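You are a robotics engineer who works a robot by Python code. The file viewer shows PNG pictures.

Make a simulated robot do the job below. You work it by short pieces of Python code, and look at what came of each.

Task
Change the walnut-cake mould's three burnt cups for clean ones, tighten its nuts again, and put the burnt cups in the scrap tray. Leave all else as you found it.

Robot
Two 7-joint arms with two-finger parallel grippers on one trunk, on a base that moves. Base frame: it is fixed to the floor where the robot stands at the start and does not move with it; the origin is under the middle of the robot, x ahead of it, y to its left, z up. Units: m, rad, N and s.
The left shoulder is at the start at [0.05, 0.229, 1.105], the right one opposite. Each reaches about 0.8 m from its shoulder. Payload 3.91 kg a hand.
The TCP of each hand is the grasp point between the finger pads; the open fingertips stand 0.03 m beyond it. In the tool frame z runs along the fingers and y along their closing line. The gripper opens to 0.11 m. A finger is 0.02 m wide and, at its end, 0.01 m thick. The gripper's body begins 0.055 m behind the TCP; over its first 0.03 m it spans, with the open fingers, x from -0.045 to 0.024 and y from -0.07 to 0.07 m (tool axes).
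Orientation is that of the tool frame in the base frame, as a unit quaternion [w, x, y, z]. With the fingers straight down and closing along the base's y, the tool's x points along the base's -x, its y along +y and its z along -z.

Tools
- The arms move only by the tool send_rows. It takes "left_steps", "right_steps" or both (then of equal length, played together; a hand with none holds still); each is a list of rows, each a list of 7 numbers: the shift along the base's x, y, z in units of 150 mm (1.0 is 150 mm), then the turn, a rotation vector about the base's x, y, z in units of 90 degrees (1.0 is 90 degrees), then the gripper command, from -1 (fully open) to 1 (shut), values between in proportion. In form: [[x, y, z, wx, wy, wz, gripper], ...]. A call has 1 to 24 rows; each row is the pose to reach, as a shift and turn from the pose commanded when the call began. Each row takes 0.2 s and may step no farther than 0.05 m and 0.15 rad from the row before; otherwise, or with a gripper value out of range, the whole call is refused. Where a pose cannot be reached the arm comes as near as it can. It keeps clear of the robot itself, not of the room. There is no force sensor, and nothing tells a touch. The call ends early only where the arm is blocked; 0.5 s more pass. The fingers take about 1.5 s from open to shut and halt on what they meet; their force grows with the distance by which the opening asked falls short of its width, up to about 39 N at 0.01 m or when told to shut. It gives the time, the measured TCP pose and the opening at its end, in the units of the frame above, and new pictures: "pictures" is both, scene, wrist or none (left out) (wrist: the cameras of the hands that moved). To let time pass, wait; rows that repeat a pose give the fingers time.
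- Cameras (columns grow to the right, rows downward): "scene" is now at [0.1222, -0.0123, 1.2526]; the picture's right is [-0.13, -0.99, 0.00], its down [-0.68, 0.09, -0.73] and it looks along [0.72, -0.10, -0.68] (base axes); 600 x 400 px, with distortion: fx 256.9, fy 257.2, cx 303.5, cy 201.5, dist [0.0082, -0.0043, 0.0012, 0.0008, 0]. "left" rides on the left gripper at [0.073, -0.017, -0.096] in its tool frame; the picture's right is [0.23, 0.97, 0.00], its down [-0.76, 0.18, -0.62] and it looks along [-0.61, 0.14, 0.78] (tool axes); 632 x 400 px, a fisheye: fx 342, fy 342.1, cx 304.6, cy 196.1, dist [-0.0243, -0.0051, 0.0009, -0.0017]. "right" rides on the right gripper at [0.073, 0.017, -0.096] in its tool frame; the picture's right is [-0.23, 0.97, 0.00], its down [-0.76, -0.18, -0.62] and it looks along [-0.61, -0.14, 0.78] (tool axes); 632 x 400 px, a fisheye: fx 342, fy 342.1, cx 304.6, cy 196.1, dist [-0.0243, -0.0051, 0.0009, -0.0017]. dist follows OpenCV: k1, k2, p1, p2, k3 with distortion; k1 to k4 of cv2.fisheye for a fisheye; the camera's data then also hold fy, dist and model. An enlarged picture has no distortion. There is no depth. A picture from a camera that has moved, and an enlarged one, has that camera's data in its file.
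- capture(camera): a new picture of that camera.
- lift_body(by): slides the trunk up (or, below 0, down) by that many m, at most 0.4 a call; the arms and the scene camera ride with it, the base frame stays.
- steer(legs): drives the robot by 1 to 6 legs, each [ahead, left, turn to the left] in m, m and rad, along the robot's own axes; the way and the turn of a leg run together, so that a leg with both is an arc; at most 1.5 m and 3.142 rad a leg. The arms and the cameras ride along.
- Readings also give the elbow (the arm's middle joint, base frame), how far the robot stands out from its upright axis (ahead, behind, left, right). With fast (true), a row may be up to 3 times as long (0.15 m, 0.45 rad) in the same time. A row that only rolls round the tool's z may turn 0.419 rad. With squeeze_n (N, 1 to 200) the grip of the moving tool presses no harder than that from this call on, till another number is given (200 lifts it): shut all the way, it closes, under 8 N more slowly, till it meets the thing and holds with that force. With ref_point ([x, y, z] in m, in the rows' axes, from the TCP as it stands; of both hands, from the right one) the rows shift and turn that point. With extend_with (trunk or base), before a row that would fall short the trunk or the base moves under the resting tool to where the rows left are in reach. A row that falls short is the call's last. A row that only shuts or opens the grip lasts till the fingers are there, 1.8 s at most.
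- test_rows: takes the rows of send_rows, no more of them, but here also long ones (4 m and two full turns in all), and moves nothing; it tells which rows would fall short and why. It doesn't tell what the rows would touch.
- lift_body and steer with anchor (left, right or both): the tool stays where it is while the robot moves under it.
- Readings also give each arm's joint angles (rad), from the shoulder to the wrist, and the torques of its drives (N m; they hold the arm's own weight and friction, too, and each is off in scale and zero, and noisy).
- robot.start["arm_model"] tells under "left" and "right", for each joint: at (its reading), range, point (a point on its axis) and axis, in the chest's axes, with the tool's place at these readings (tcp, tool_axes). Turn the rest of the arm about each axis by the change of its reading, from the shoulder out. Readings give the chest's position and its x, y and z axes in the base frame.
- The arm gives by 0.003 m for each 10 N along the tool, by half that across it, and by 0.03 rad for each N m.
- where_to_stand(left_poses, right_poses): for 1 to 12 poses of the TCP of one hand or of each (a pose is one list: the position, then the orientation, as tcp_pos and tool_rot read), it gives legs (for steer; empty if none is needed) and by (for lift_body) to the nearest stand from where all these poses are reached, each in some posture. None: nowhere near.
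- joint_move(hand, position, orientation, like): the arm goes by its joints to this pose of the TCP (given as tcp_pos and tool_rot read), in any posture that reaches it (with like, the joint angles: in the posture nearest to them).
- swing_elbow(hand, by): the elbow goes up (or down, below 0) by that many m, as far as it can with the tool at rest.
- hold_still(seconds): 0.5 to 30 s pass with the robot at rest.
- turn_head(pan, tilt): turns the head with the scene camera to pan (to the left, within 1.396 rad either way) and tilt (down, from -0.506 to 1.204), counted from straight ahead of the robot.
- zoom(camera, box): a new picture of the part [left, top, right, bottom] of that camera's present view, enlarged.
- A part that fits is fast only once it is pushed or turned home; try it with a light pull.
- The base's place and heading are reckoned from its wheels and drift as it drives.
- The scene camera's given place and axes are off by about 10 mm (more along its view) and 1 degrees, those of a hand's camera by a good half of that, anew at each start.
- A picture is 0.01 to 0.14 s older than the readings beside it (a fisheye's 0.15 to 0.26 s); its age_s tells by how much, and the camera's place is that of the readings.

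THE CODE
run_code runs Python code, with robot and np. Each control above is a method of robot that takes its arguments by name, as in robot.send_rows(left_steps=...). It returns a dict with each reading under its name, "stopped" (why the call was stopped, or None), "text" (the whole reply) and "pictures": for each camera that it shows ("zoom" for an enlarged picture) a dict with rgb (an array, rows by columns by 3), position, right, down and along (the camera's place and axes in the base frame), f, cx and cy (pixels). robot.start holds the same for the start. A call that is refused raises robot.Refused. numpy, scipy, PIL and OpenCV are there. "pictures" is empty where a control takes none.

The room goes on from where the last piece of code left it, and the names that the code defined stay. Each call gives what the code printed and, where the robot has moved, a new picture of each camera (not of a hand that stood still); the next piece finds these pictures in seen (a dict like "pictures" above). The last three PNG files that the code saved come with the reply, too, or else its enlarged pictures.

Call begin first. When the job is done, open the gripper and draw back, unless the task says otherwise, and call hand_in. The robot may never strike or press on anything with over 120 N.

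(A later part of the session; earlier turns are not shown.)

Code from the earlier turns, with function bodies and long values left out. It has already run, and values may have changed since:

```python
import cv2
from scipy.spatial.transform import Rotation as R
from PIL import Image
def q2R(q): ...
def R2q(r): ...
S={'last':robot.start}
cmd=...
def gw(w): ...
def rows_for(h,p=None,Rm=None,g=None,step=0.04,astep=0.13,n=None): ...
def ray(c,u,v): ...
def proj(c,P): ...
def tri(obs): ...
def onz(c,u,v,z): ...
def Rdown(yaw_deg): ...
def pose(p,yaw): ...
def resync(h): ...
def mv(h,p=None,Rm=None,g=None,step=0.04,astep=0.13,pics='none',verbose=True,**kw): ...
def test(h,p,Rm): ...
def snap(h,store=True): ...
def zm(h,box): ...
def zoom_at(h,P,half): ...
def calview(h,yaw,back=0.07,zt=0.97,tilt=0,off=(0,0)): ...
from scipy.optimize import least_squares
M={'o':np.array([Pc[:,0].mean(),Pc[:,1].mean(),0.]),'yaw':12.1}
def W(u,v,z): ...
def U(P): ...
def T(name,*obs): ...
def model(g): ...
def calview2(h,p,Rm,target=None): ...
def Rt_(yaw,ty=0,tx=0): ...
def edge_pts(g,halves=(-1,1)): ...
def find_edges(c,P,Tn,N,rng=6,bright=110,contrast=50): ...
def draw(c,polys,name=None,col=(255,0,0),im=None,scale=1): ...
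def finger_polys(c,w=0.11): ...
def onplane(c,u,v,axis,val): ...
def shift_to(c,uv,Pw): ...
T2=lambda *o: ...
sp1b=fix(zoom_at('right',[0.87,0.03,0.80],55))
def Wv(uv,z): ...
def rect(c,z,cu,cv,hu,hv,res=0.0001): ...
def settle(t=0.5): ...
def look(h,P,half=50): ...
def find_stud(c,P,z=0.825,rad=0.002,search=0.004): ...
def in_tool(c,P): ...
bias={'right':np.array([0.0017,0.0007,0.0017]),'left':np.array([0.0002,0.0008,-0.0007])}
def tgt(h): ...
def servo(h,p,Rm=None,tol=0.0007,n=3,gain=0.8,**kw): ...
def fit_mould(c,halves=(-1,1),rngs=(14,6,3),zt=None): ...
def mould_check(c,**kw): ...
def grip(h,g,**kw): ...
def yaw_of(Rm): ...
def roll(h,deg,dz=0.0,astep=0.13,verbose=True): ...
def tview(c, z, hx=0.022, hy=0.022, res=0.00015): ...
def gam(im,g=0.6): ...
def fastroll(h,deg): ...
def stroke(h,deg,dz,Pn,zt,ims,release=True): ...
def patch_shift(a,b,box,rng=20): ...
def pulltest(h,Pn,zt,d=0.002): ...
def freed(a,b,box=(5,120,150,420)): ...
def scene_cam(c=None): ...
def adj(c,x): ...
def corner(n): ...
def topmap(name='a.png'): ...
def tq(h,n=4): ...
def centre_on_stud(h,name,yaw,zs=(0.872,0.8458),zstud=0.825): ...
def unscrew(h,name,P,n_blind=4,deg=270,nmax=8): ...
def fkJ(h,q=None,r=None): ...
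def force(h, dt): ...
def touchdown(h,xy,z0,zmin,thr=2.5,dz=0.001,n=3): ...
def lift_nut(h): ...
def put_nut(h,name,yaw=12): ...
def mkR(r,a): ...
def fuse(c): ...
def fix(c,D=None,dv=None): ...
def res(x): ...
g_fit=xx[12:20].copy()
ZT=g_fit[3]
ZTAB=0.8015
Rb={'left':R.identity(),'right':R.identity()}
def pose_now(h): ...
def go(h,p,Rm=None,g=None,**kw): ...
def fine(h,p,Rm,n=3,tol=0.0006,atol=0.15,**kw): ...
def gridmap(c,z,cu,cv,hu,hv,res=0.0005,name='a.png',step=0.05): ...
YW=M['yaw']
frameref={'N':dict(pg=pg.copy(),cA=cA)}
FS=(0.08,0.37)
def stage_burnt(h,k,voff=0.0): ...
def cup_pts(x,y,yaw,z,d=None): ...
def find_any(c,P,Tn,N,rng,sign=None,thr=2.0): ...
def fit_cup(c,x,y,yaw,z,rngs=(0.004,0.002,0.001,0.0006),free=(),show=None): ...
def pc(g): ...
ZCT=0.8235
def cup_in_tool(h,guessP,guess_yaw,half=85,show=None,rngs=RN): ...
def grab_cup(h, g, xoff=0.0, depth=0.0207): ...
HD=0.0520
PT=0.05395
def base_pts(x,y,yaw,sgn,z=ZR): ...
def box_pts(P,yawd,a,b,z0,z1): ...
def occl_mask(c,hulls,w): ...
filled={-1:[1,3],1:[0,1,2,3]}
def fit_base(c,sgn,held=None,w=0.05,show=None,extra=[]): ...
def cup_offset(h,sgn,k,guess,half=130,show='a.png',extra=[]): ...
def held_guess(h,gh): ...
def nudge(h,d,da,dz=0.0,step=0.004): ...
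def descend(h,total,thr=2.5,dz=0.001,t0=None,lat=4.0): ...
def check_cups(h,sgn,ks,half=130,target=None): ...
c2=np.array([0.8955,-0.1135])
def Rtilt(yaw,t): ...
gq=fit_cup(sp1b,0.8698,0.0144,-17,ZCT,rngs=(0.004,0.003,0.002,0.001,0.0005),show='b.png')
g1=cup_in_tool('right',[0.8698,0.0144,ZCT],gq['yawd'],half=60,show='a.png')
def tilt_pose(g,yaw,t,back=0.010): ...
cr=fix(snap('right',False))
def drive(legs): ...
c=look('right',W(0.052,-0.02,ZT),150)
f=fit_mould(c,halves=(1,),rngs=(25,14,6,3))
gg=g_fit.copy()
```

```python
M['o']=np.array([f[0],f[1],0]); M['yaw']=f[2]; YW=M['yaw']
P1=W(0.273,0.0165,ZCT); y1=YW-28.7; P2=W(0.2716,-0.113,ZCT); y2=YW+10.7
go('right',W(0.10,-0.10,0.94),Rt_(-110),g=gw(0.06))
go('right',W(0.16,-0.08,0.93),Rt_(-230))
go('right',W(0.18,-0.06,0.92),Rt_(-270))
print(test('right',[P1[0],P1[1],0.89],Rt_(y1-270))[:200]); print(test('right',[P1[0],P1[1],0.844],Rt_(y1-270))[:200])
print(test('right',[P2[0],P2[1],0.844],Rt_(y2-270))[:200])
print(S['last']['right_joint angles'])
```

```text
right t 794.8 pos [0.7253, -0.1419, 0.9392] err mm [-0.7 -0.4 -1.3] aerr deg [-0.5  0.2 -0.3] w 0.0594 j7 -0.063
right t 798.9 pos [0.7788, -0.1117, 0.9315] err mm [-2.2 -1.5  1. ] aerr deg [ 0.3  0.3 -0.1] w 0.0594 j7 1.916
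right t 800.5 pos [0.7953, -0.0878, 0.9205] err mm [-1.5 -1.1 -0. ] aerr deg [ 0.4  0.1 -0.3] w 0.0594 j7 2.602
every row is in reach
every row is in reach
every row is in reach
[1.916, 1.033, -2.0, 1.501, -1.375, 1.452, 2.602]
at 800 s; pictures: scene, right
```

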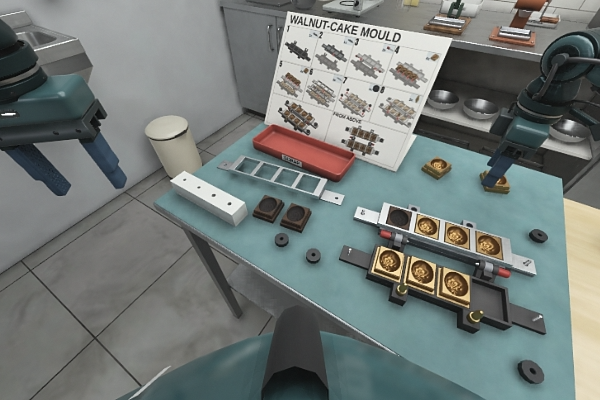

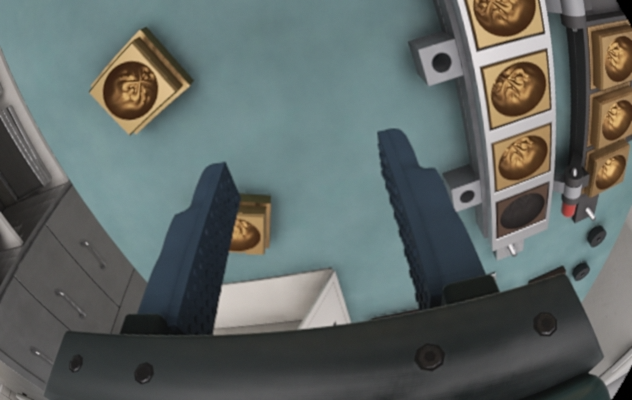

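```python
Rg=Rt_(y1-270); side=Rg.apply([1,0,0])
go('right',np.r_[P1[:2]+side[:2]*0.03,0.89],Rg,step=0.02); settle()
g=cup_in_tool('right',P1,y1,half=70)
P1=g['P'].copy(); y1=g['yawd']; Rg=Rt_(y1-270)
go('right',np.r_[P1[:2]+side[:2]*0.008,0.865],Rg,step=0.008); settle()
g=cup_in_tool('right',P1,y1,show='a.png')
print(S['last']['right_joint angles'])
Image.fromarray(zm('scene',[370,20,550,200])['rgb']).save('b.png')
```

```text
right t 802.0 pos [0.8621, -0.0232, 0.8904] err mm [-2.  -0.9 -0.1] aerr deg [ 0.5 -0.2 -0.1] w 0.0594 j7 2.714
cup [872.2   5.  823.5] uv [273.5  15.2] yaw -17.48 | tool [-29.57  -0.7   66.86] dyaw 0.09 n 88 res 0.15
right t 803.9 pos [0.8699, -0.0023, 0.8658] err mm [-1.6  0.2  0.3] aerr deg [ 0.5 -0.3 -0.1] w 0.0594 j7 2.679
cup [871.6   6.  823.5] uv [273.2  16.3] yaw -17.55 | tool [-8.73  0.77 41.66] dyaw 0.09 n 88 res 0.16
[1.665, 0.623, -1.953, 0.86, -1.288, 1.37, 2.679]
at 804 s; pictures: scene, right, a.png, b.png
```

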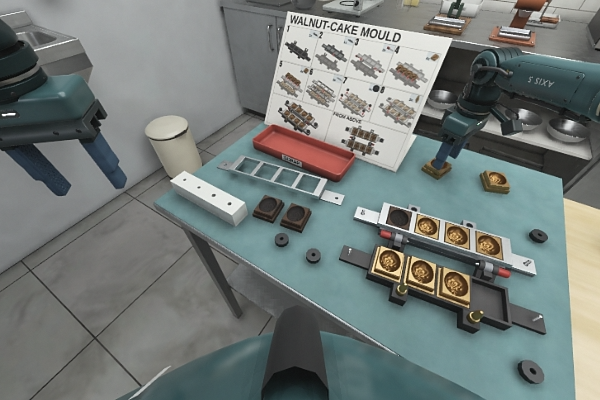

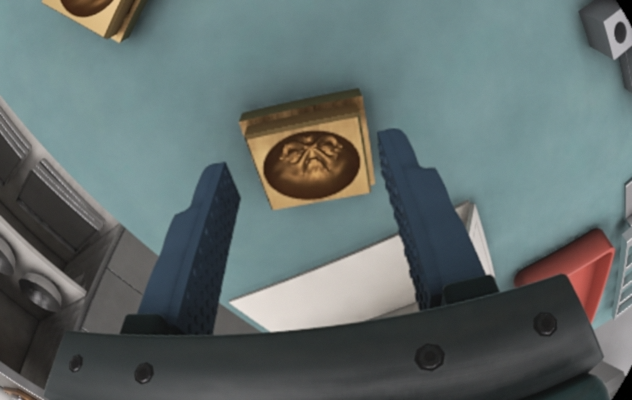

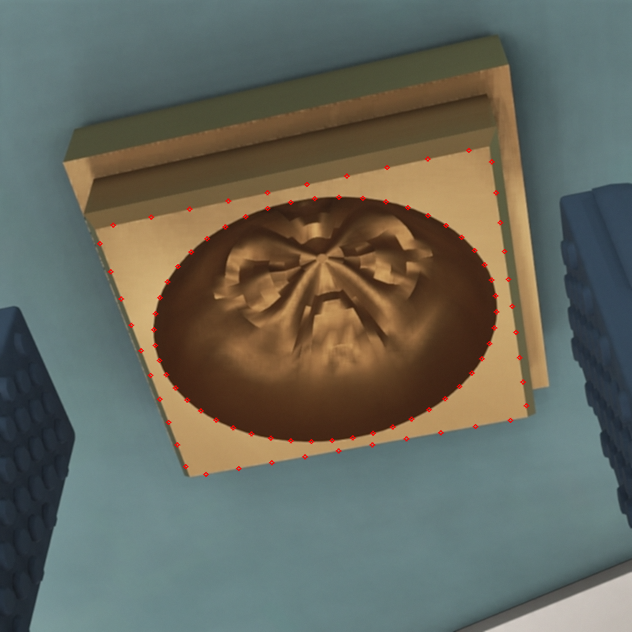

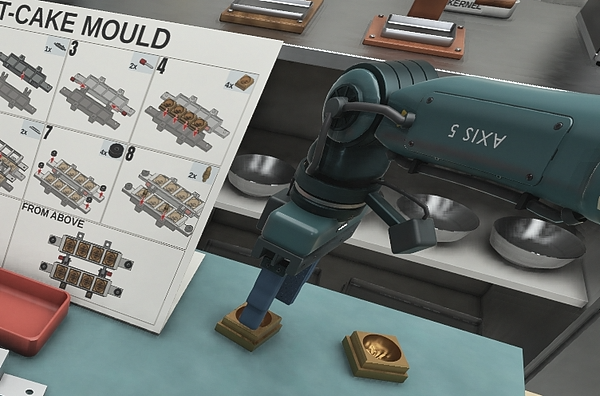

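```python
gh=grab_cup('right',g,xoff=-0.008)
def set_cup(h,gh,uv,Rm):
    Pd=W(*uv,0)-Rm.apply([gh['tool'][0],gh['tool'][1],0]); zc=ZCT+gh['tool'][2]
    go(h,[Pd[0],Pd[1],0.885],Rm,step=0.025)
    z,F=touchdown(h,Pd[:2],zc+0.003,zc-0.005,thr=2.0)
    go(h,[Pd[0],Pd[1],z+0.0006],verbose=False); grip(h,gw(0.06)); go(h,[Pd[0],Pd[1],0.89],step=0.012)
ST=[(0.165,-0.025),(0.170,-0.105)]
set_cup('right',gh,ST[0],Rt_(YW-270))
Rg=Rt_(y2-270)
go('right',[P2[0],P2[1],0.89],Rg,step=0.025); settle()
g=cup_in_tool('right',P2,y2,half=70)
P2=g['P'].copy(); y2=g['yawd']; Rg=Rt_(y2-270)
go('right',[P2[0],P2[1],0.865],Rg,step=0.008); settle()
g=cup_in_tool('right',P2,y2,show='a.png')
```

```text
F [-0.2  0.2 -0.3]
cup [872.2   5.5 823.6] uv [273.7  15.7] yaw -17.52 | tool [-7.89 -0.29 21.62] dyaw 0.09 n 85 res 0.15
grip right w 0.0496 pos [0.8687, -0.0015, 0.8454] 
cup [873.6   5.9 856.2] uv [275.1  15.8] yaw -17.55 | tool [-7.92 -0.23 21.68] dyaw 0.09 n 84 res 0.15
right t 813.8 pos [0.7754, -0.0652, 0.8862] err mm [-1.2 -2.1  0.7] aerr deg [ 0.4 -0.1  0.1] w 0.0496 j7 2.498
touchdown [(np.float64(847.2), [-0.0, -0.1, 0.1]), (np.float64(846.2), [-0.1, 0.0, 0.2]), (np.float64(845.2), [-0.1, 0.1, 0.1]), (np.float64(844.2), [-0.1, -0.2, 2.4])]
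grip right w 0.0595 pos [0.7757, -0.0651, 0.8452] 
right t 824.4 pos [0.7753, -0.064, 0.8897] err mm [-1.3 -0.9 -0.8] aerr deg [0.3 0.1 0.1] w 0.0595 j7 2.499
right t 826.0 pos [0.8932, -0.1226, 0.8903] err mm [-3.7 -1.6 -0.2] aerr deg [0.4 0.3 0.2] w 0.0595 j7 1.815
cup [ 896.2 -122.7  822.7] uv [ 272.3 -114.7] yaw 21.86 | tool [ 2.6  -2.02 66.67] dyaw -0.08 n 88 res 0.21
right t 827.7 pos [0.8969, -0.1221, 0.8661] err mm [-1.   0.4  0.6] aerr deg [0.3 0.2 0.1] w 0.0595 j7 1.806
cup [ 897.3 -123.5  823.5] uv [ 273.3 -115.7] yaw 21.88 | tool [ 1.58 -0.8  42.25] dyaw -0.08 n 88 res 0.19
at 828 s; pictures: scene, right, a.png
```

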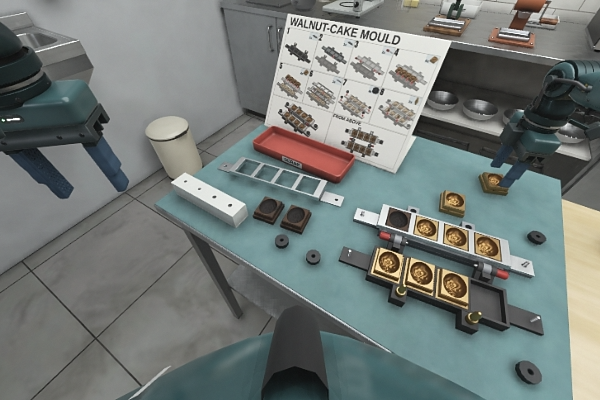

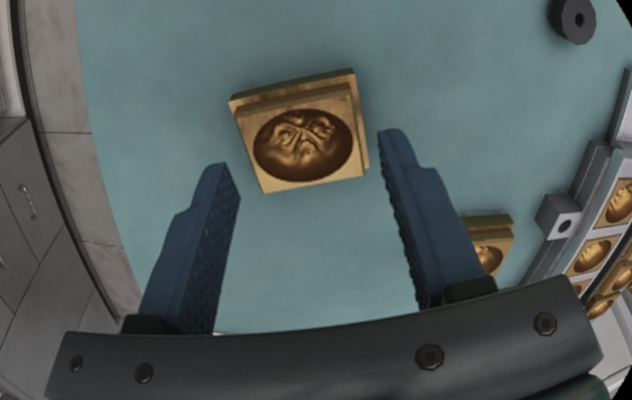

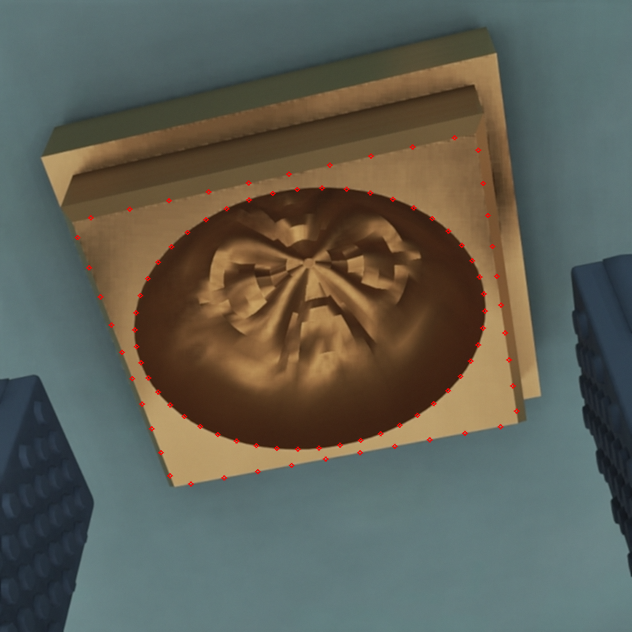

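```python
gh=grab_cup('right',g)
set_cup('right',gh,ST[1],Rt_(YW-270))
go('right',W(0.10,-0.09,0.96),Rt_(-150))
go('right',[0.62,-0.10,1.02],Rt_(-40))
r=drive([[0,0,-0.45]])
go('right',W(0.0,-0.02,0.96),Rt_(12)); settle()
c=look('right',W(0.052,-0.02,ZT),150)
f=fit_mould(c,halves=(1,),rngs=(25,14,6,3)); print(f)
gg=g_fit.copy(); gg[:3]=f[0],f[1],np.radians(f[2])
draw(c,[[p] for p in edge_pts(gg,(1,))[0]],'a.png')
```

```text
F [-0.   0.2 -0.1]
cup [ 897.7 -123.8  822.9] uv [ 273.6 -116.1] yaw 21.99 | tool [-1.39  0.13 21.42] dyaw -0.07 n 84 res 0.17
grip right w 0.0493 pos [0.8982, -0.1243, 0.8439] 
cup [ 895.8 -123.6  855.9] uv [ 271.8 -115.6] yaw 21.99 | tool [-1.38 -0.17 21.3 ] dyaw -0.03 n 83 res 0.19
right t 837.9 pos [0.7925, -0.1342, 0.886] err mm [-3.3  0.   0.5] aerr deg [0.4 0.1 0.1] w 0.0493 j7 2.351
touchdown [(np.float64(846.8), [0.1, 0.2, -0.3]), (np.float64(845.8), [-0.1, 0.0, 0.1]), (np.float64(844.8), [-0.1, -0.1, 0.2]), (np.float64(843.8), [0.1, 0.0, 1.2]), (np.float64(842.8), [0.1, -0.2, 3.0])]
grip right w 0.0596 pos [0.7942, -0.133, 0.8442] 
right t 849.7 pos [0.7956, -0.1327, 0.8887] err mm [-0.2  1.5 -1.8] aerr deg [0.3 0.1 0.3] w 0.0596 j7 2.34
right t 853.3 pos [0.7217, -0.1321, 0.9609] err mm [-2.4 -0.4  0.4] aerr deg [-0.5  0.4  0.1] w 0.0596 j7 0.656
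right t 856.7 pos [0.6196, -0.1008, 1.0195] err mm [-2.2 -1.  -1. ] aerr deg [-0.4 -0.   0.1] w 0.0596 j7 -0.892
None [0.1705, -0.0552, 0.165] [0.1689, -0.0583, 1.1039] [0.9853, 0.1705, 0.0]
right t 861.1 pos [0.6093, -0.0819, 0.9606] err mm [-3.1  0.5  0.1] aerr deg [ 0.5  0.1 -0.1] w 0.0596 j7 -1.929
(np.float64(0.6067415047529121), np.float64(-0.05713108115721792), np.float64(11.888954226530586), 69, 0.2489939193424465)
at 862 s; pictures: scene, right, left, a.png
```

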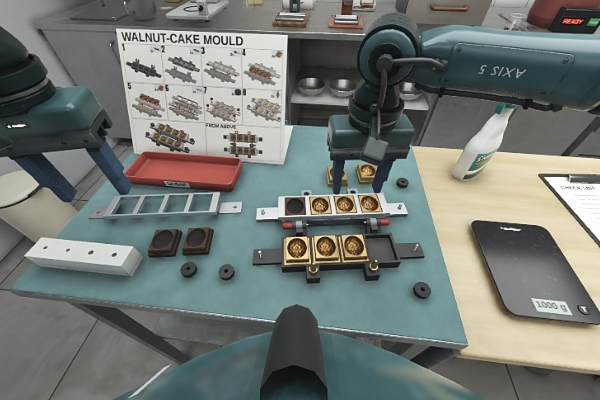

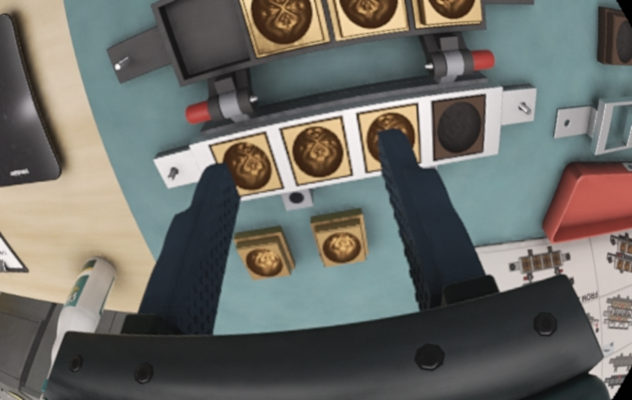

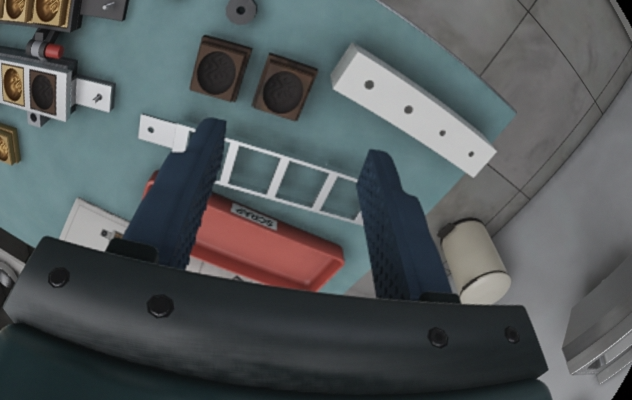

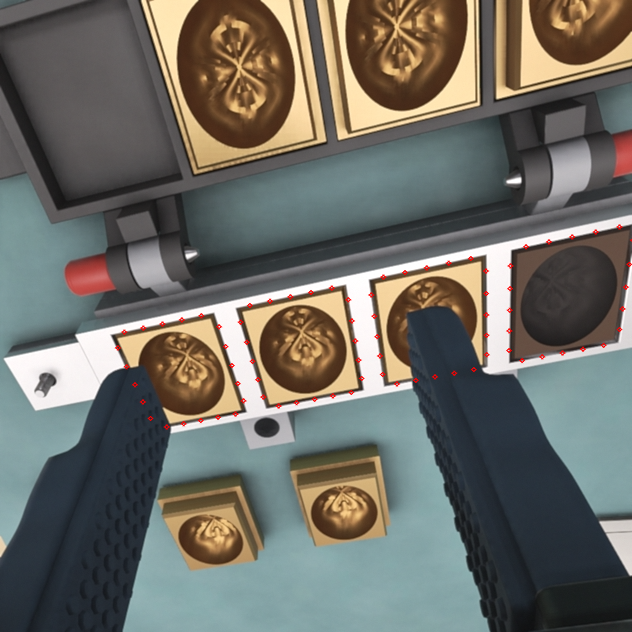

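```python
M['o']=np.array([f[0],f[1],0]); M['yaw']=11.95; YW=M['yaw']
def approach_cup(h,uv,Rm,xoff,w=0.058):
    Pq=W(*uv,ZCT); p=Pq-Rm.apply([xoff,0,0])
    go(h,[p[0],p[1],0.90],Rm,g=gw(w)); settle()
    g=cup_in_tool(h,Pq,YW,half=70)
    Rm=R.from_euler('z',g['yawd']-YW,degrees=True)*Rm; p=g['P']-Rm.apply([xoff,0,0])
    fine(h,[p[0],p[1],0.862],Rm,step=0.01,n=2)
    return cup_in_tool(h,g['P'],g['yawd'])
go('right',W(0.1,-0.1,0.94),Rt_(-50))
g=approach_cup('right',ST[1],Rt_(YW-90),0.017)
gh=grab_cup('right',g,xoff=0.017)
```

```text
right t 863.8 pos [0.7248, -0.1341, 0.9398] err mm [-2.2 -0.  -0.7] aerr deg [ 0.  -0.5 -0.3] w 0.0596 j7 -1.253
right t 865.1 pos [0.7978, -0.1423, 0.9006] err mm [-2.3 -1.2  0.1] aerr deg [ 0.1 -0.5 -0.1] w 0.0575 j7 -1.033
cup [ 794.4 -125.2  823.8] uv [ 169.5 -105.5] yaw 12.09 | tool [17.43 -0.87 76.76] dyaw 0.16 n 88 res 0.14
fine right 2 err [-0.4 -0.4  0.1] [ 0.03  0.16 -0.19] bias [0.9 1.  1.3] [-0.07  0.33 -0.23]
cup [ 794.4 -125.   822.7] uv [ 169.5 -105.3] yaw 12.06 | tool [17.43  0.6  39.35] dyaw 0.15 n 88 res 0.2
F [0.1 0.  0.2]
cup [ 794.1 -124.8  823. ] uv [ 169.3 -105. ] yaw 12.03 | tool [16.6  -0.58 21.  ] dyaw 0.11 n 86 res 0.18
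grip right w 0.0495 pos [0.7976, -0.1411, 0.8455] 
cup [ 793.6 -124.9  857.9] uv [ 168.8 -105. ] yaw 12.12 | tool [16.65 -0.28 20.93] dyaw 0.19 n 87 res 0.19
at 877 s; pictures: scene, right, a.png
```

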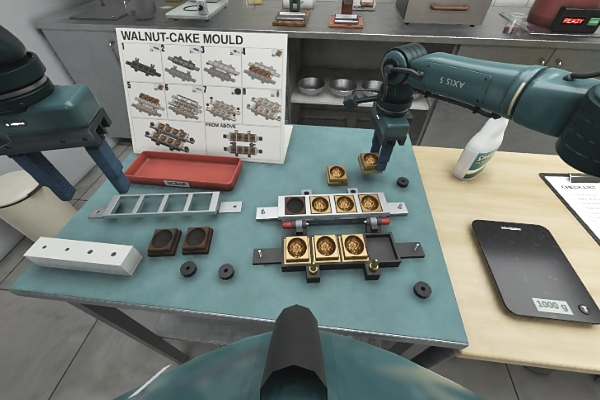

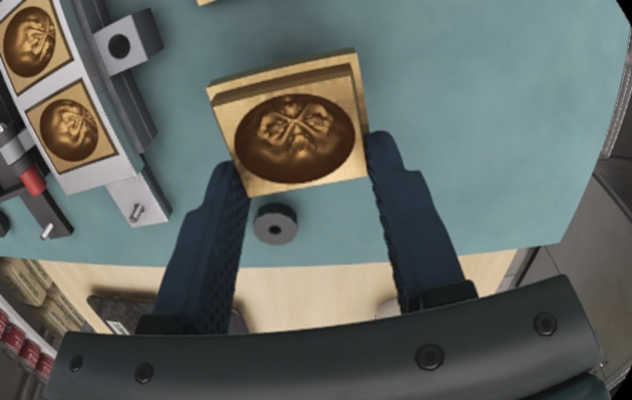

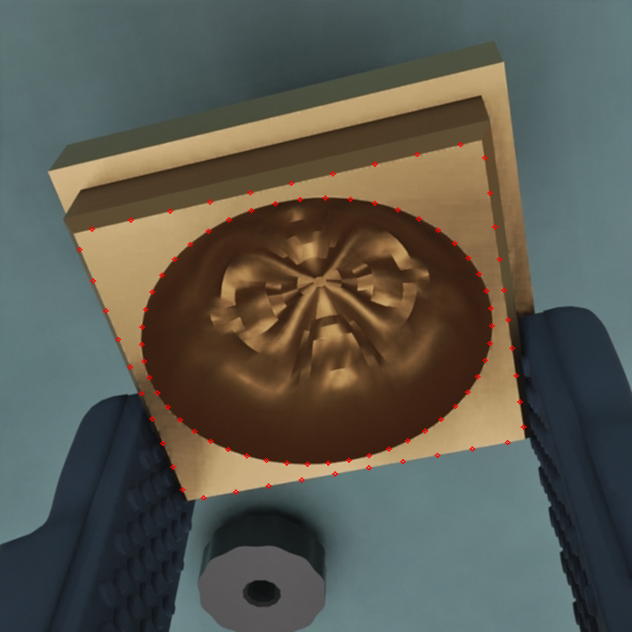

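```python
def hover_pocket(h,gh,sgn,k,Rm):
    p=tgt(h); go(h,[p[0],p[1],0.925],step=0.015,verbose=False)
    Rm=R.from_euler('z',-gh['dyaw'],degrees=True)*Rm
    Pp=W(sgn*HD,(k-1.5)*PT,0)-Rm.apply([gh['tool'][0],gh['tool'][1],0])
    go(h,[Pp[0],Pp[1],0.925],Rm,step=0.03,verbose=False)
    fine(h,[Pp[0],Pp[1],0.882],Rm,step=0.01,n=2)
    return cup_offset(h,sgn,k,held_guess(h,gh))
d,da,g2=hover_pocket('right',gh,-1,0,Rt_(YW-90))
```

```text
fine right 2 err [-0.   0.5  0.3] [-0.12 -0.02  0.19] bias [1.5 0.4 0.7] [0.1  0.39 0.26]
base shift [-0.47 -0.86] dyaw 0.07 n [6, 3, 17] res [0.3, 1.52, 0.69]
cup z 861.4 tool [17.73 -0.24 20.88] res 0.8 | to pocket uv [-0.6  -2.33] dyaw -0.68
at 884 s; pictures: scene, right, a.png
```

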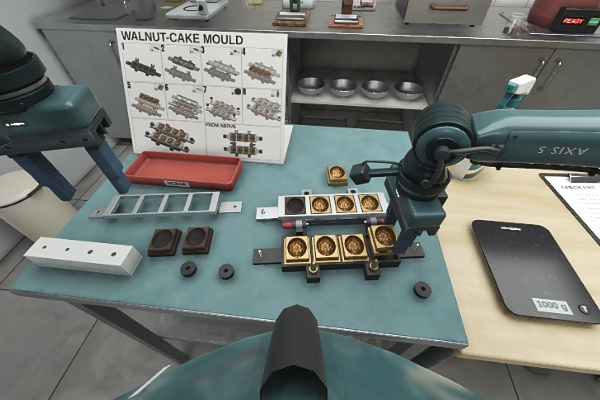

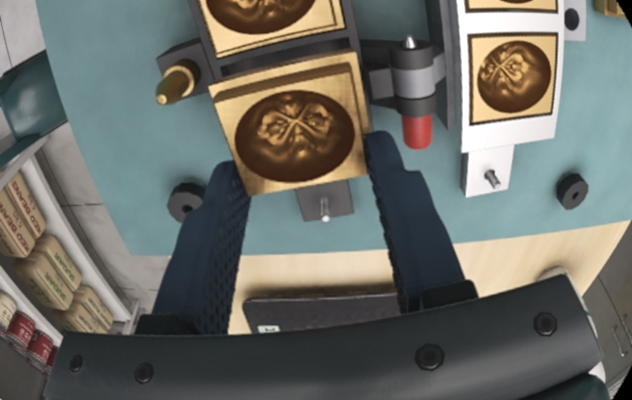

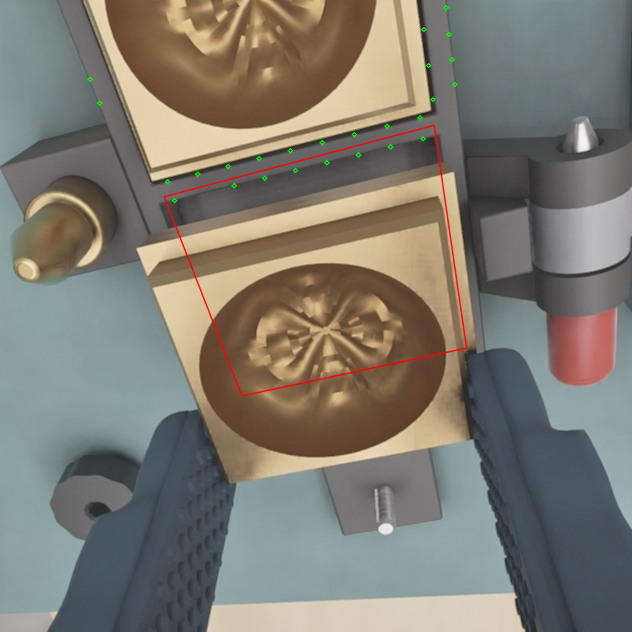

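```python
def cup6_pts(x,c=None):
    P,Tn,N=cup_pts(0,0,0,0); P=list(P);Tn=list(Tn);N=list(N)
    for e in(-1,1):
        for t in np.linspace(-0.9,0.9,10):
            P.append([t*0.0278,e*0.0243,-0.011]); Tn.append([1,0,0]); N.append([0,e,0])
            P.append([e*0.0278,t*0.0243,-0.011]); Tn.append([0,1,0]); N.append([e,0,0])
    Rr=R.from_euler('z',x[3])*R.from_rotvec([x[4],x[5],0]); return Rr.apply(P)+x[:3],Rr.apply(Tn),Rr.apply(N)
def fit_cup6(c,P,yawd,show=None,rngs=(0.002,0.001,0.0006,0.0004,0.0003)):
    x=np.r_[P,np.radians(yawd),0,0]
    for k,rng in enumerate(rngs):
        Pm,Tn,N=cup6_pts(x); sign=np.r_[np.ones(48),np.zeros(80)]
        m=occl_mask(c,[],0.0495); m2=np.zeros_like(m)
        cv2.fillConvexPoly(m2,cv2.convexHull(np.round(proj(c,box_pts(x[:3],np.degrees(x[3]),0.025,0.0215,x[2]-0.0105,x[2]))).astype(np.int32)),1)
        uv=np.clip(np.round(proj(c,Pm)).astype(int),0,m.shape[0]-1)
        ok=np.array([i<48 or (i<88 and not m[b,a]) or (i>=88 and not m[b,a] and not m2[b,a]) for i,(a,b) in enumerate(uv)])
        e=[a for a in find_any(c,Pm,Tn,N,rng,sign) if ok[a[0]] and (k>0 or a[0]<48)]
        idx=np.array([a[0] for a in e]); q=np.array([a[1] for a in e]); n=np.array([a[2] for a in e])
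        s=least_squares(lambda v:np.r_[((proj(c,cup6_pts(v)[0][idx])-q)*n).sum(1),v[4:]/(0.01 if k==0 else 0.1)],x,loss='cauchy',x_scale=[.001]*3+[.02]*3); x=s.x
    if show: draw(c,[[p] for p in cup6_pts(x)[0][idx]],show)
    g=dict(P=x[:3].copy(),z=x[2],yawd=np.degrees(x[3]),tilt=np.degrees(x[4:]),res=float(np.median(np.abs(s.fun[:-2]))),n=len(e),R=R.from_euler('z',x[3])*R.from_rotvec([x[4],x[5],0]),c=c)
    g['tool']=in_tool(c,g['P']); g['dyaw']=(g['yawd']-yaw_of(c['Rt']))%180-90
    print('cup6 uvz',np.round(U(g['P'])*1000,2),'yaw-YW',round(g['yawd']-YW,2),'tilt(u,v)',np.round(g['tilt'],2),'tool',np.round(g['tool']*1000,2),'n',g['n'],'res',round(g['res'],2)); return g
_=fit_cup6(gh['c'],gh['P'],gh['yawd'])
c=look('right',g2['P'],85); g6=fit_cup6(c,g2['P'],g2['yawd'],show='a.png')
```

```text
cup6 uvz [ 168.81 -105.02  857.91] yaw-YW 0.14 tilt(u,v) [-0.01  0.07] tool [16.66 -0.29 20.92] n 93 res 0.17
cup6 uvz [-51.97 -80.15 859.87] yaw-YW 0.09 tilt(u,v) [-3.7  -0.08] tool [16.98 -0.27 22.38] n 94 res 0.22
at 884 s; pictures: a.png
```

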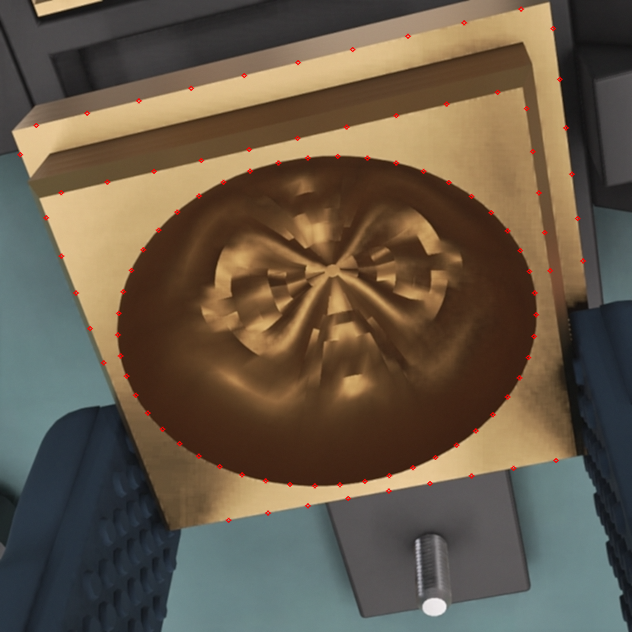

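```python
def align_cup(h,sgn,k,gprev,zbot,show='a.png',move=True,half=130):
    guess=held_guess(h,gprev)
    c=look(h,guess+[0,0,-0.008],half); g=fit_cup6(c,guess,YW)
    try: gb=fit_base(c,sgn,held=g,show=show)
    except Exception as ex:
        print('no base fit'); gb=np.array([M['o'][0],M['o'][1],np.radians(M['yaw'])])
    Pp=np.r_[gb[:2],0]+R.from_euler('z',gb[2]).apply([sgn*HD,(k-1.5)*PT,zbot])
    Pb=g['P']+g['R'].apply([0,0,-0.022]); dR=R.from_euler('z',gb[2])*g['R'].inv()
    print('  bottom z',round(Pb[2]*1000,1),'to pocket uv',np.round(R.from_euler('z',-gb[2]).apply(Pp-Pb)[:2]*1000,2),'rot',np.round(np.degrees(dR.as_rotvec()),2))
    if move:
        newtcp=Pp+dR.apply(c['tcp']-Pb)
        mv(h,cmd[h]['p']+(newtcp-c['tcp']),dR*cmd[h]['R'],step=0.004,astep=0.03,verbose=False); settle()
    return g
g6=align_cup('right',-1,0,g6,0.836)
g6=align_cup('right',-1,0,g6,0.8235)
g6=align_cup('right',-1,0,g6,0.8235,move=False)
```

```text
cup6 uvz [-51.98 -80.11 859.87] yaw-YW 0.14 tilt(u,v) [-3.56 -0.22] tool [17.02 -0.28 22.37] n 94 res 0.1
base shift [-0.5  -0.87] dyaw 0.05 n [7, 2, 17] res [0.21, 1.93, 0.76]
  bottom z 837.9 to pocket uv [-0.71 -0.24] rot [ 3.43  0.96 -0.09]
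cup6 uvz [-51.33 -81.46 858.06] yaw-YW 0.16 tilt(u,v) [-0.07 -0.05] tool [17.03 -0.28 22.36] n 94 res 0.1
base shift [-0.07 -0.5 ] dyaw -0.04 n [8, 4, 18] res [0.32, 1.6, 0.95]
  bottom z 836.1 to pocket uv [-0.92  0.12] rot [ 0.06  0.06 -0.2 ]
cup6 uvz [-54.1  -81.66 845.46] yaw-YW 0.08 tilt(u,v) [-0.07  0.02] tool [17.03 -0.28 22.36] n 94 res 0.09
base shift [-0.63 -0.57] dyaw 0.38 n [9, 10, 16] res [1.27, 0.43, 1.04]
  bottom z 823.5 to pocket uv [ 1.91 -0.02] rot [ 0.07 -0.01  0.3 ]
at 887 s; pictures: scene, right, a.png
```

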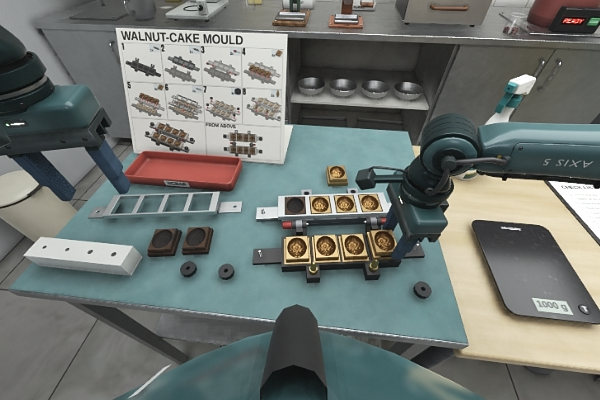

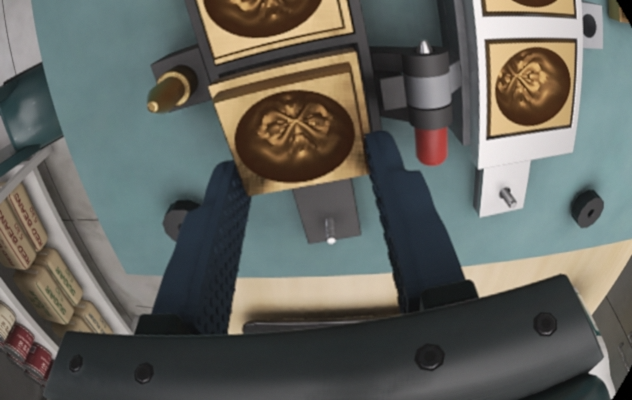

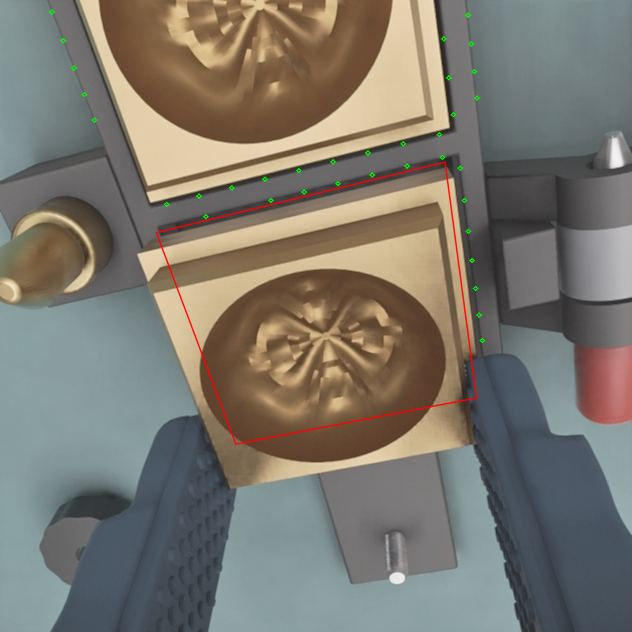

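```python
def uvmove(h,du,dv,dz=0.0,step=0.004):
    mv(h,cmd[h]['p']+R.from_euler('z',YW,degrees=True).apply([du,dv,dz]),step=step,verbose=False); settle()
uvmove('right',0.0015,0,-0.0008)
g6=align_cup('right',-1,0,g6,0.8235,move=False)
```

```text
cup6 uvz [-52.15 -80.88 845.25] yaw-YW 0.11 tilt(u,v) [0.   0.09] tool [17.05 -0.27 22.32] n 94 res 0.12
base shift [-0.17 -1.02] dyaw 0.12 n [9, 2, 9] res [0.49, 2.01, 0.16]
  bottom z 823.3 to pocket uv [-0.03 -1.11] rot [ 0.01 -0.09  0.02]
at 888 s; pictures: scene, a.png
```

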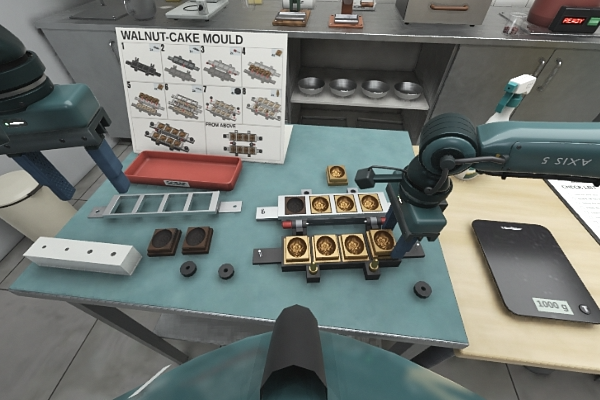

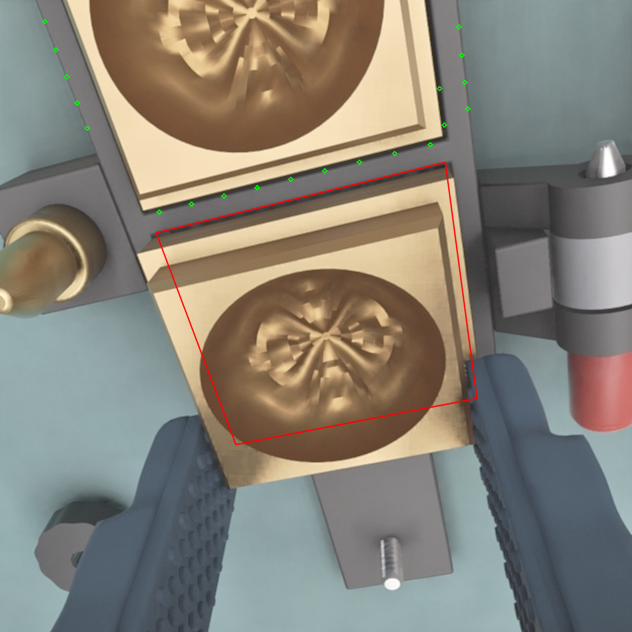

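```python
uvmove('right',0,-0.0007,-0.0005)
g6=align_cup('right',-1,0,g6,0.8235,move=False,show='b.png')
s_,F,t0=descend('right',0.016)
c=look('right',held_guess('right',g6),100); g7=fit_cup6(c,held_guess('right',g6),YW,show='a.png')
```

```text
cup6 uvz [-53.36 -81.68 843.59] yaw-YW 0.12 tilt(u,v) [-0.03  0.03] tool [17.02 -0.28 22.37] n 94 res 0.08
base shift [-1.41 -0.88] dyaw -0.17 n [8, 6, 18] res [0.48, 0.87, 1.13]
  bottom z 821.6 to pocket uv [-0.43  0.34] rot [ 0.03 -0.03 -0.29]
descend [(1.0, [-0.0, 0.9, 0.6]), (2.0, [-0.3, 0.9, 0.8]), (3.0, [-0.2, 2.8, 0.8]), (4.0, [-0.2, 3.0, 1.3]), (5.0, [-0.1, 3.1, 1.7]), (6.0, [0.0, 0.8, -0.1]), (7.0, [-0.1, 2.7, 0.9]), (8.0, [-0.1, 3.0, 1.2]), (9.0, [0.0, 3.1, 1.2]), (10.0, [0.1, 3.1, 1.0]), (11.0, [0.1, 3.0, 1.9]), (12.0, [0.1, 2.9, 1.9]), (13.0, [-0.4, 0.2, 5.2])]
cup6 uvz [-53.07 -82.11 832.69] yaw-YW 0.03 tilt(u,v) [0.15 0.01] tool [17.03 -0.24 22.25] n 94 res 0.14
at 909 s; pictures: scene, right, b.png, a.png
```

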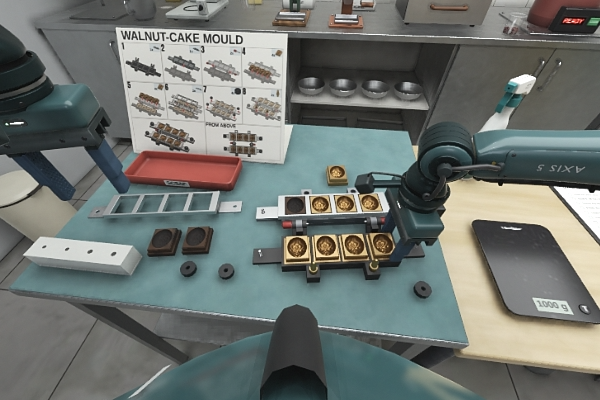

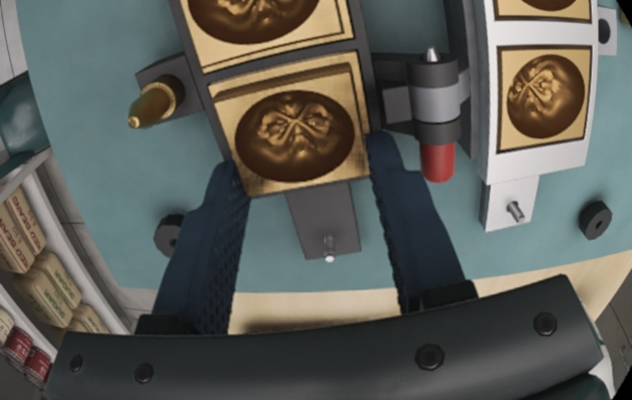

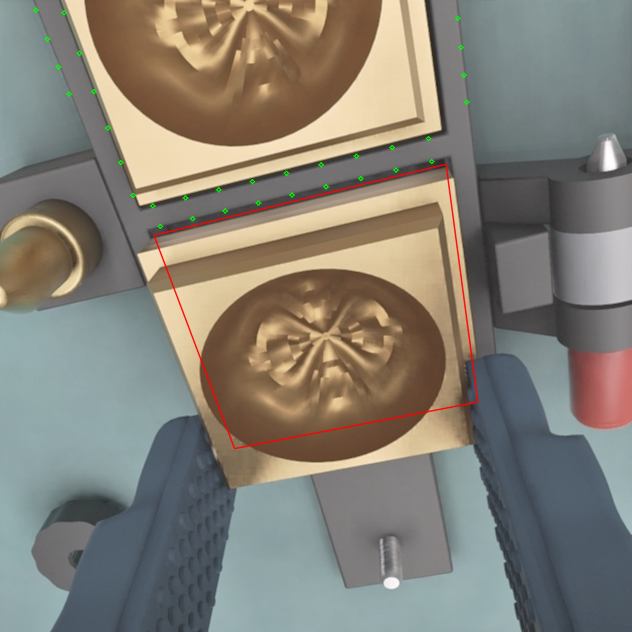

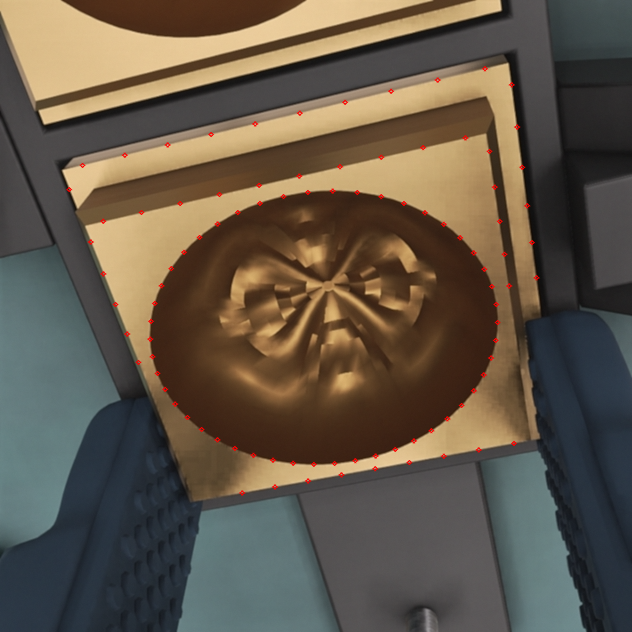

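```python
mv('right',cmd['right']['p']+[0,0,0.001],verbose=False)
grip('right',gw(0.054)); filled[-1]=[0,1,2,3]
mv('right',cmd['right']['p']+[0,0,0.03],step=0.005,verbose=False)
go('right',W(-HD,-0.04,0.93),Rt_(YW-90),g=gw(0.09)); settle()
c=check_cups('right',-1,[0,1,2]); Image.fromarray(c['rgb']).save('a.png')
go('right',[0.55,-0.33,1.02],Rt_(-30))
go('left',W(FS[0]-0.02,FS[1]-0.02,0.96),Rt_(YW+90),g=gw(0.074))
c=fine('left',W(*FS,0.89),Rt_(YW+90),step=0.015,n=1)
c=look('left',W(*FS,0.823),140); Image.fromarray(c['rgb']).save('b.png')
```

```text
grip right w 0.054 pos [0.5749, -0.1663, 0.8553] 
right t 912.7 pos [0.5641, -0.1052, 0.9289] err mm [-1.5  1.5 -1.8] aerr deg [-0.1 -0.2  0.3] w 0.0907 j7 -0.241
0 off uv [-0.9 -1.3  0.1] dyaw -0.04 88 0.22
1 off uv [-1.  -0.8  0.3] dyaw 0.1 88 0.18
2 off uv [-0.4 -1.6  0.4] dyaw -0.02 47 0.16
right t 915.1 pos [0.5479, -0.3313, 1.0212] err mm [-3.6 -1.7  0.5] aerr deg [ 0.4 -0.4 -0.1] w 0.0907 j7 -1.632
left t 917.8 pos [0.5939, 0.2973, 0.9609] err mm [ 1.3 -2.3  2.5] aerr deg [-0.1  0.2  0.1] w 0.0745 j7 -0.778
fine left 1 err [-0.9  1.2  1.9] [-0.12  0.06  0.  ] bias [-1.7  1.6 -1. ] [0.06 0.01 0.09]
at 921 s; pictures: scene, right, left, a.png, b.png
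```

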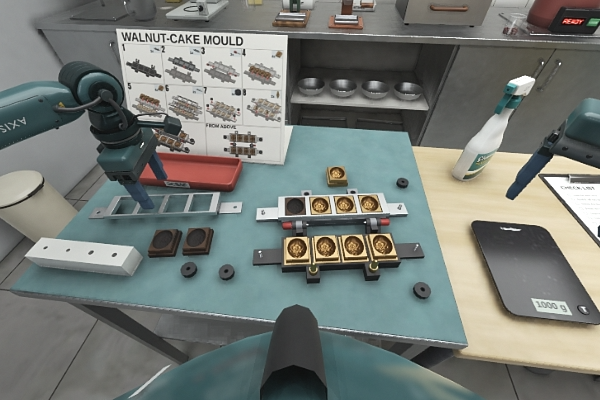

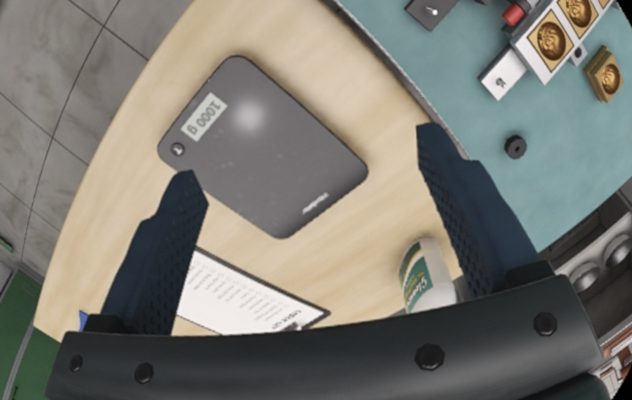

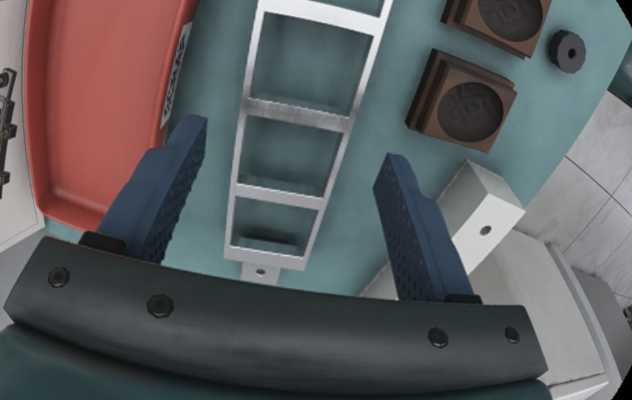

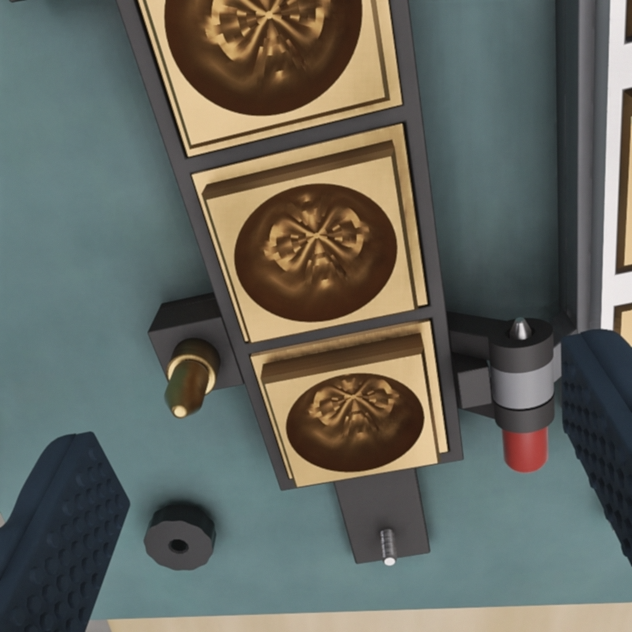

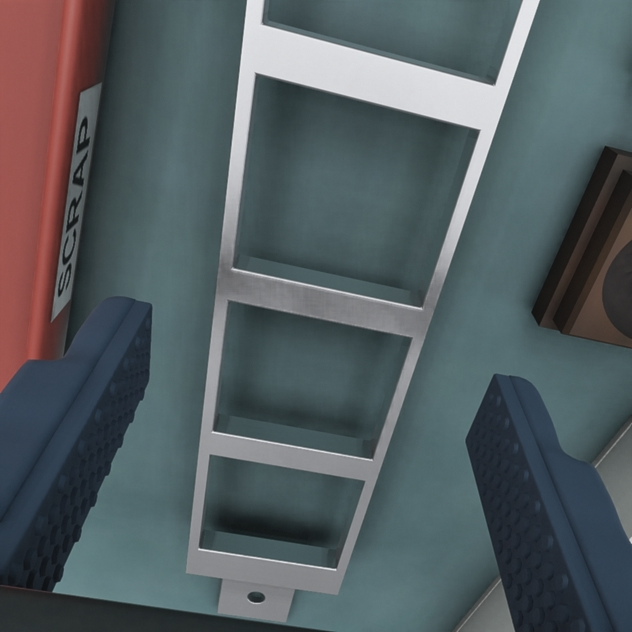

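```python
def frame_pts(x):
    P=[];Tn=[];N=[];Sg=[]
    for k in range(4):
        cv=(k-1.5)*PT
        for e in(-1,1):
            for t in np.linspace(-0.85,0.85,7):
                P.append([e*0.0258,cv+t*0.0223,0]); Tn.append([0,1,0]); N.append([e,0,0]); Sg.append(1)
                P.append([t*0.0258,cv+e*0.0223,0]); Tn.append([1,0,0]); N.append([0,e,0]); Sg.append(1)
    for v in np.arange(-0.11,0.111,0.008):
        for e in(-1,1): P.append([e*0.0292,v,0]); Tn.append([0,1,0]); N.append([e,0,0]); Sg.append(-1)
    Rr=R.from_euler('z',x[3])*R.from_rotvec([x[4],x[5],0]); return Rr.apply(P)+x[:3],Rr.apply(Tn),Rr.apply(N),np.array(Sg)
def body_mask(c):
    # everything below the gripper body's edge in the picture
    H=c['tcp']+c['Rt'].apply([[x,y,-0.055] for x in(0.027,-0.02) for y in(-0.06,0.06)]); return H
def fit_frame(c,P,yawd,w,show=None,rngs=(0.003,0.0015,0.0008,0.0005,0.0004),tilt=(0,0),tsig=0.1):
    x=np.r_[P,np.radians(yawd),np.radians(tilt)]
    m=occl_mask(c,[body_mask(c)],w)
    for k,rng in enumerate(rngs):
        Pm,Tn,N,Sg=frame_pts(x); uv=np.clip(np.round(proj(c,Pm)).astype(int),0,m.shape[0]-1)
        e=[a for a in find_any(c,Pm,Tn,N,rng,Sg,thr=3) if not m[uv[a[0],1],uv[a[0],0]]]
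        idx=np.array([a[0] for a in e]); q=np.array([a[1] for a in e]); n=np.array([a[2] for a in e]); x0=x.copy()
        s=least_squares(lambda v:np.r_[((proj(c,frame_pts(v)[0][idx])-q)*n).sum(1),(v[4:]-np.radians(tilt))/(0.003 if k==0 else tsig)],x,loss='cauchy',x_scale=[.001]*3+[.02]*3); x=s.x
    if show: draw(c,[[p] for p in frame_pts(x)[0][idx]],show)
    g=dict(P=x[:3].copy(),z=x[2],yawd=np.degrees(x[3]),tilt=np.degrees(x[4:]),res=float(np.median(np.abs(s.fun[:-2]))),n=len(e),R=R.from_euler('z',x[3])*R.from_rotvec([x[4],x[5],0]),c=c)
    g['tool']=in_tool(c,g['P']); g['dyaw']=(g['yawd']-yaw_of(c['Rt']))%180-90; g['rel']=g['P']-c['tcp']; g['Rtool']=c['Rt'].inv()*g['R']
    print('frame uvz',np.round(U(g['P'])*1000,2),'yaw-YW',round(g['yawd']-YW,2),'tilt(u,v)',np.round(g['tilt'],2),'tool',np.round(g['tool']*1000,2),'dyaw',round(g['dyaw'],2),'n',g['n'],'res',round(g['res'],2)); return g
gf=fit_frame(c,W(*FS,0.823),YW,0.074,show='a.png')
_=fit_frame(frameref['N']['cA'],W(-HD,0,ZT),YW,0.0587)
_=fit_frame(frameref['N']['c20'],W(-HD,0,ZT+0.02),YW,0.0587)
```

```text
frame uvz [ 79.05 370.13 825.59] yaw-YW 0.2 tilt(u,v) [-0.32  0.1 ] tool [ 1.11  0.18 66.3 ] dyaw 0.2 n 130 res 0.17
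frame uvz [-5.3510e+01 -8.3000e-01  8.3289e+02] yaw-YW 0.27 tilt(u,v) [-0.19  0.14] tool [-3.400e-01 -2.000e-02  2.072e+01] dyaw 0.22 n 85 res 0.17
frame uvz [-54.16   0.9  852.8 ] yaw-YW 0.28 tilt(u,v) [-0.17  0.13] tool [-0.36 -0.04 20.75] dyaw 0.21 n 88 res 0.2
at 921 s; pictures: a.png
```

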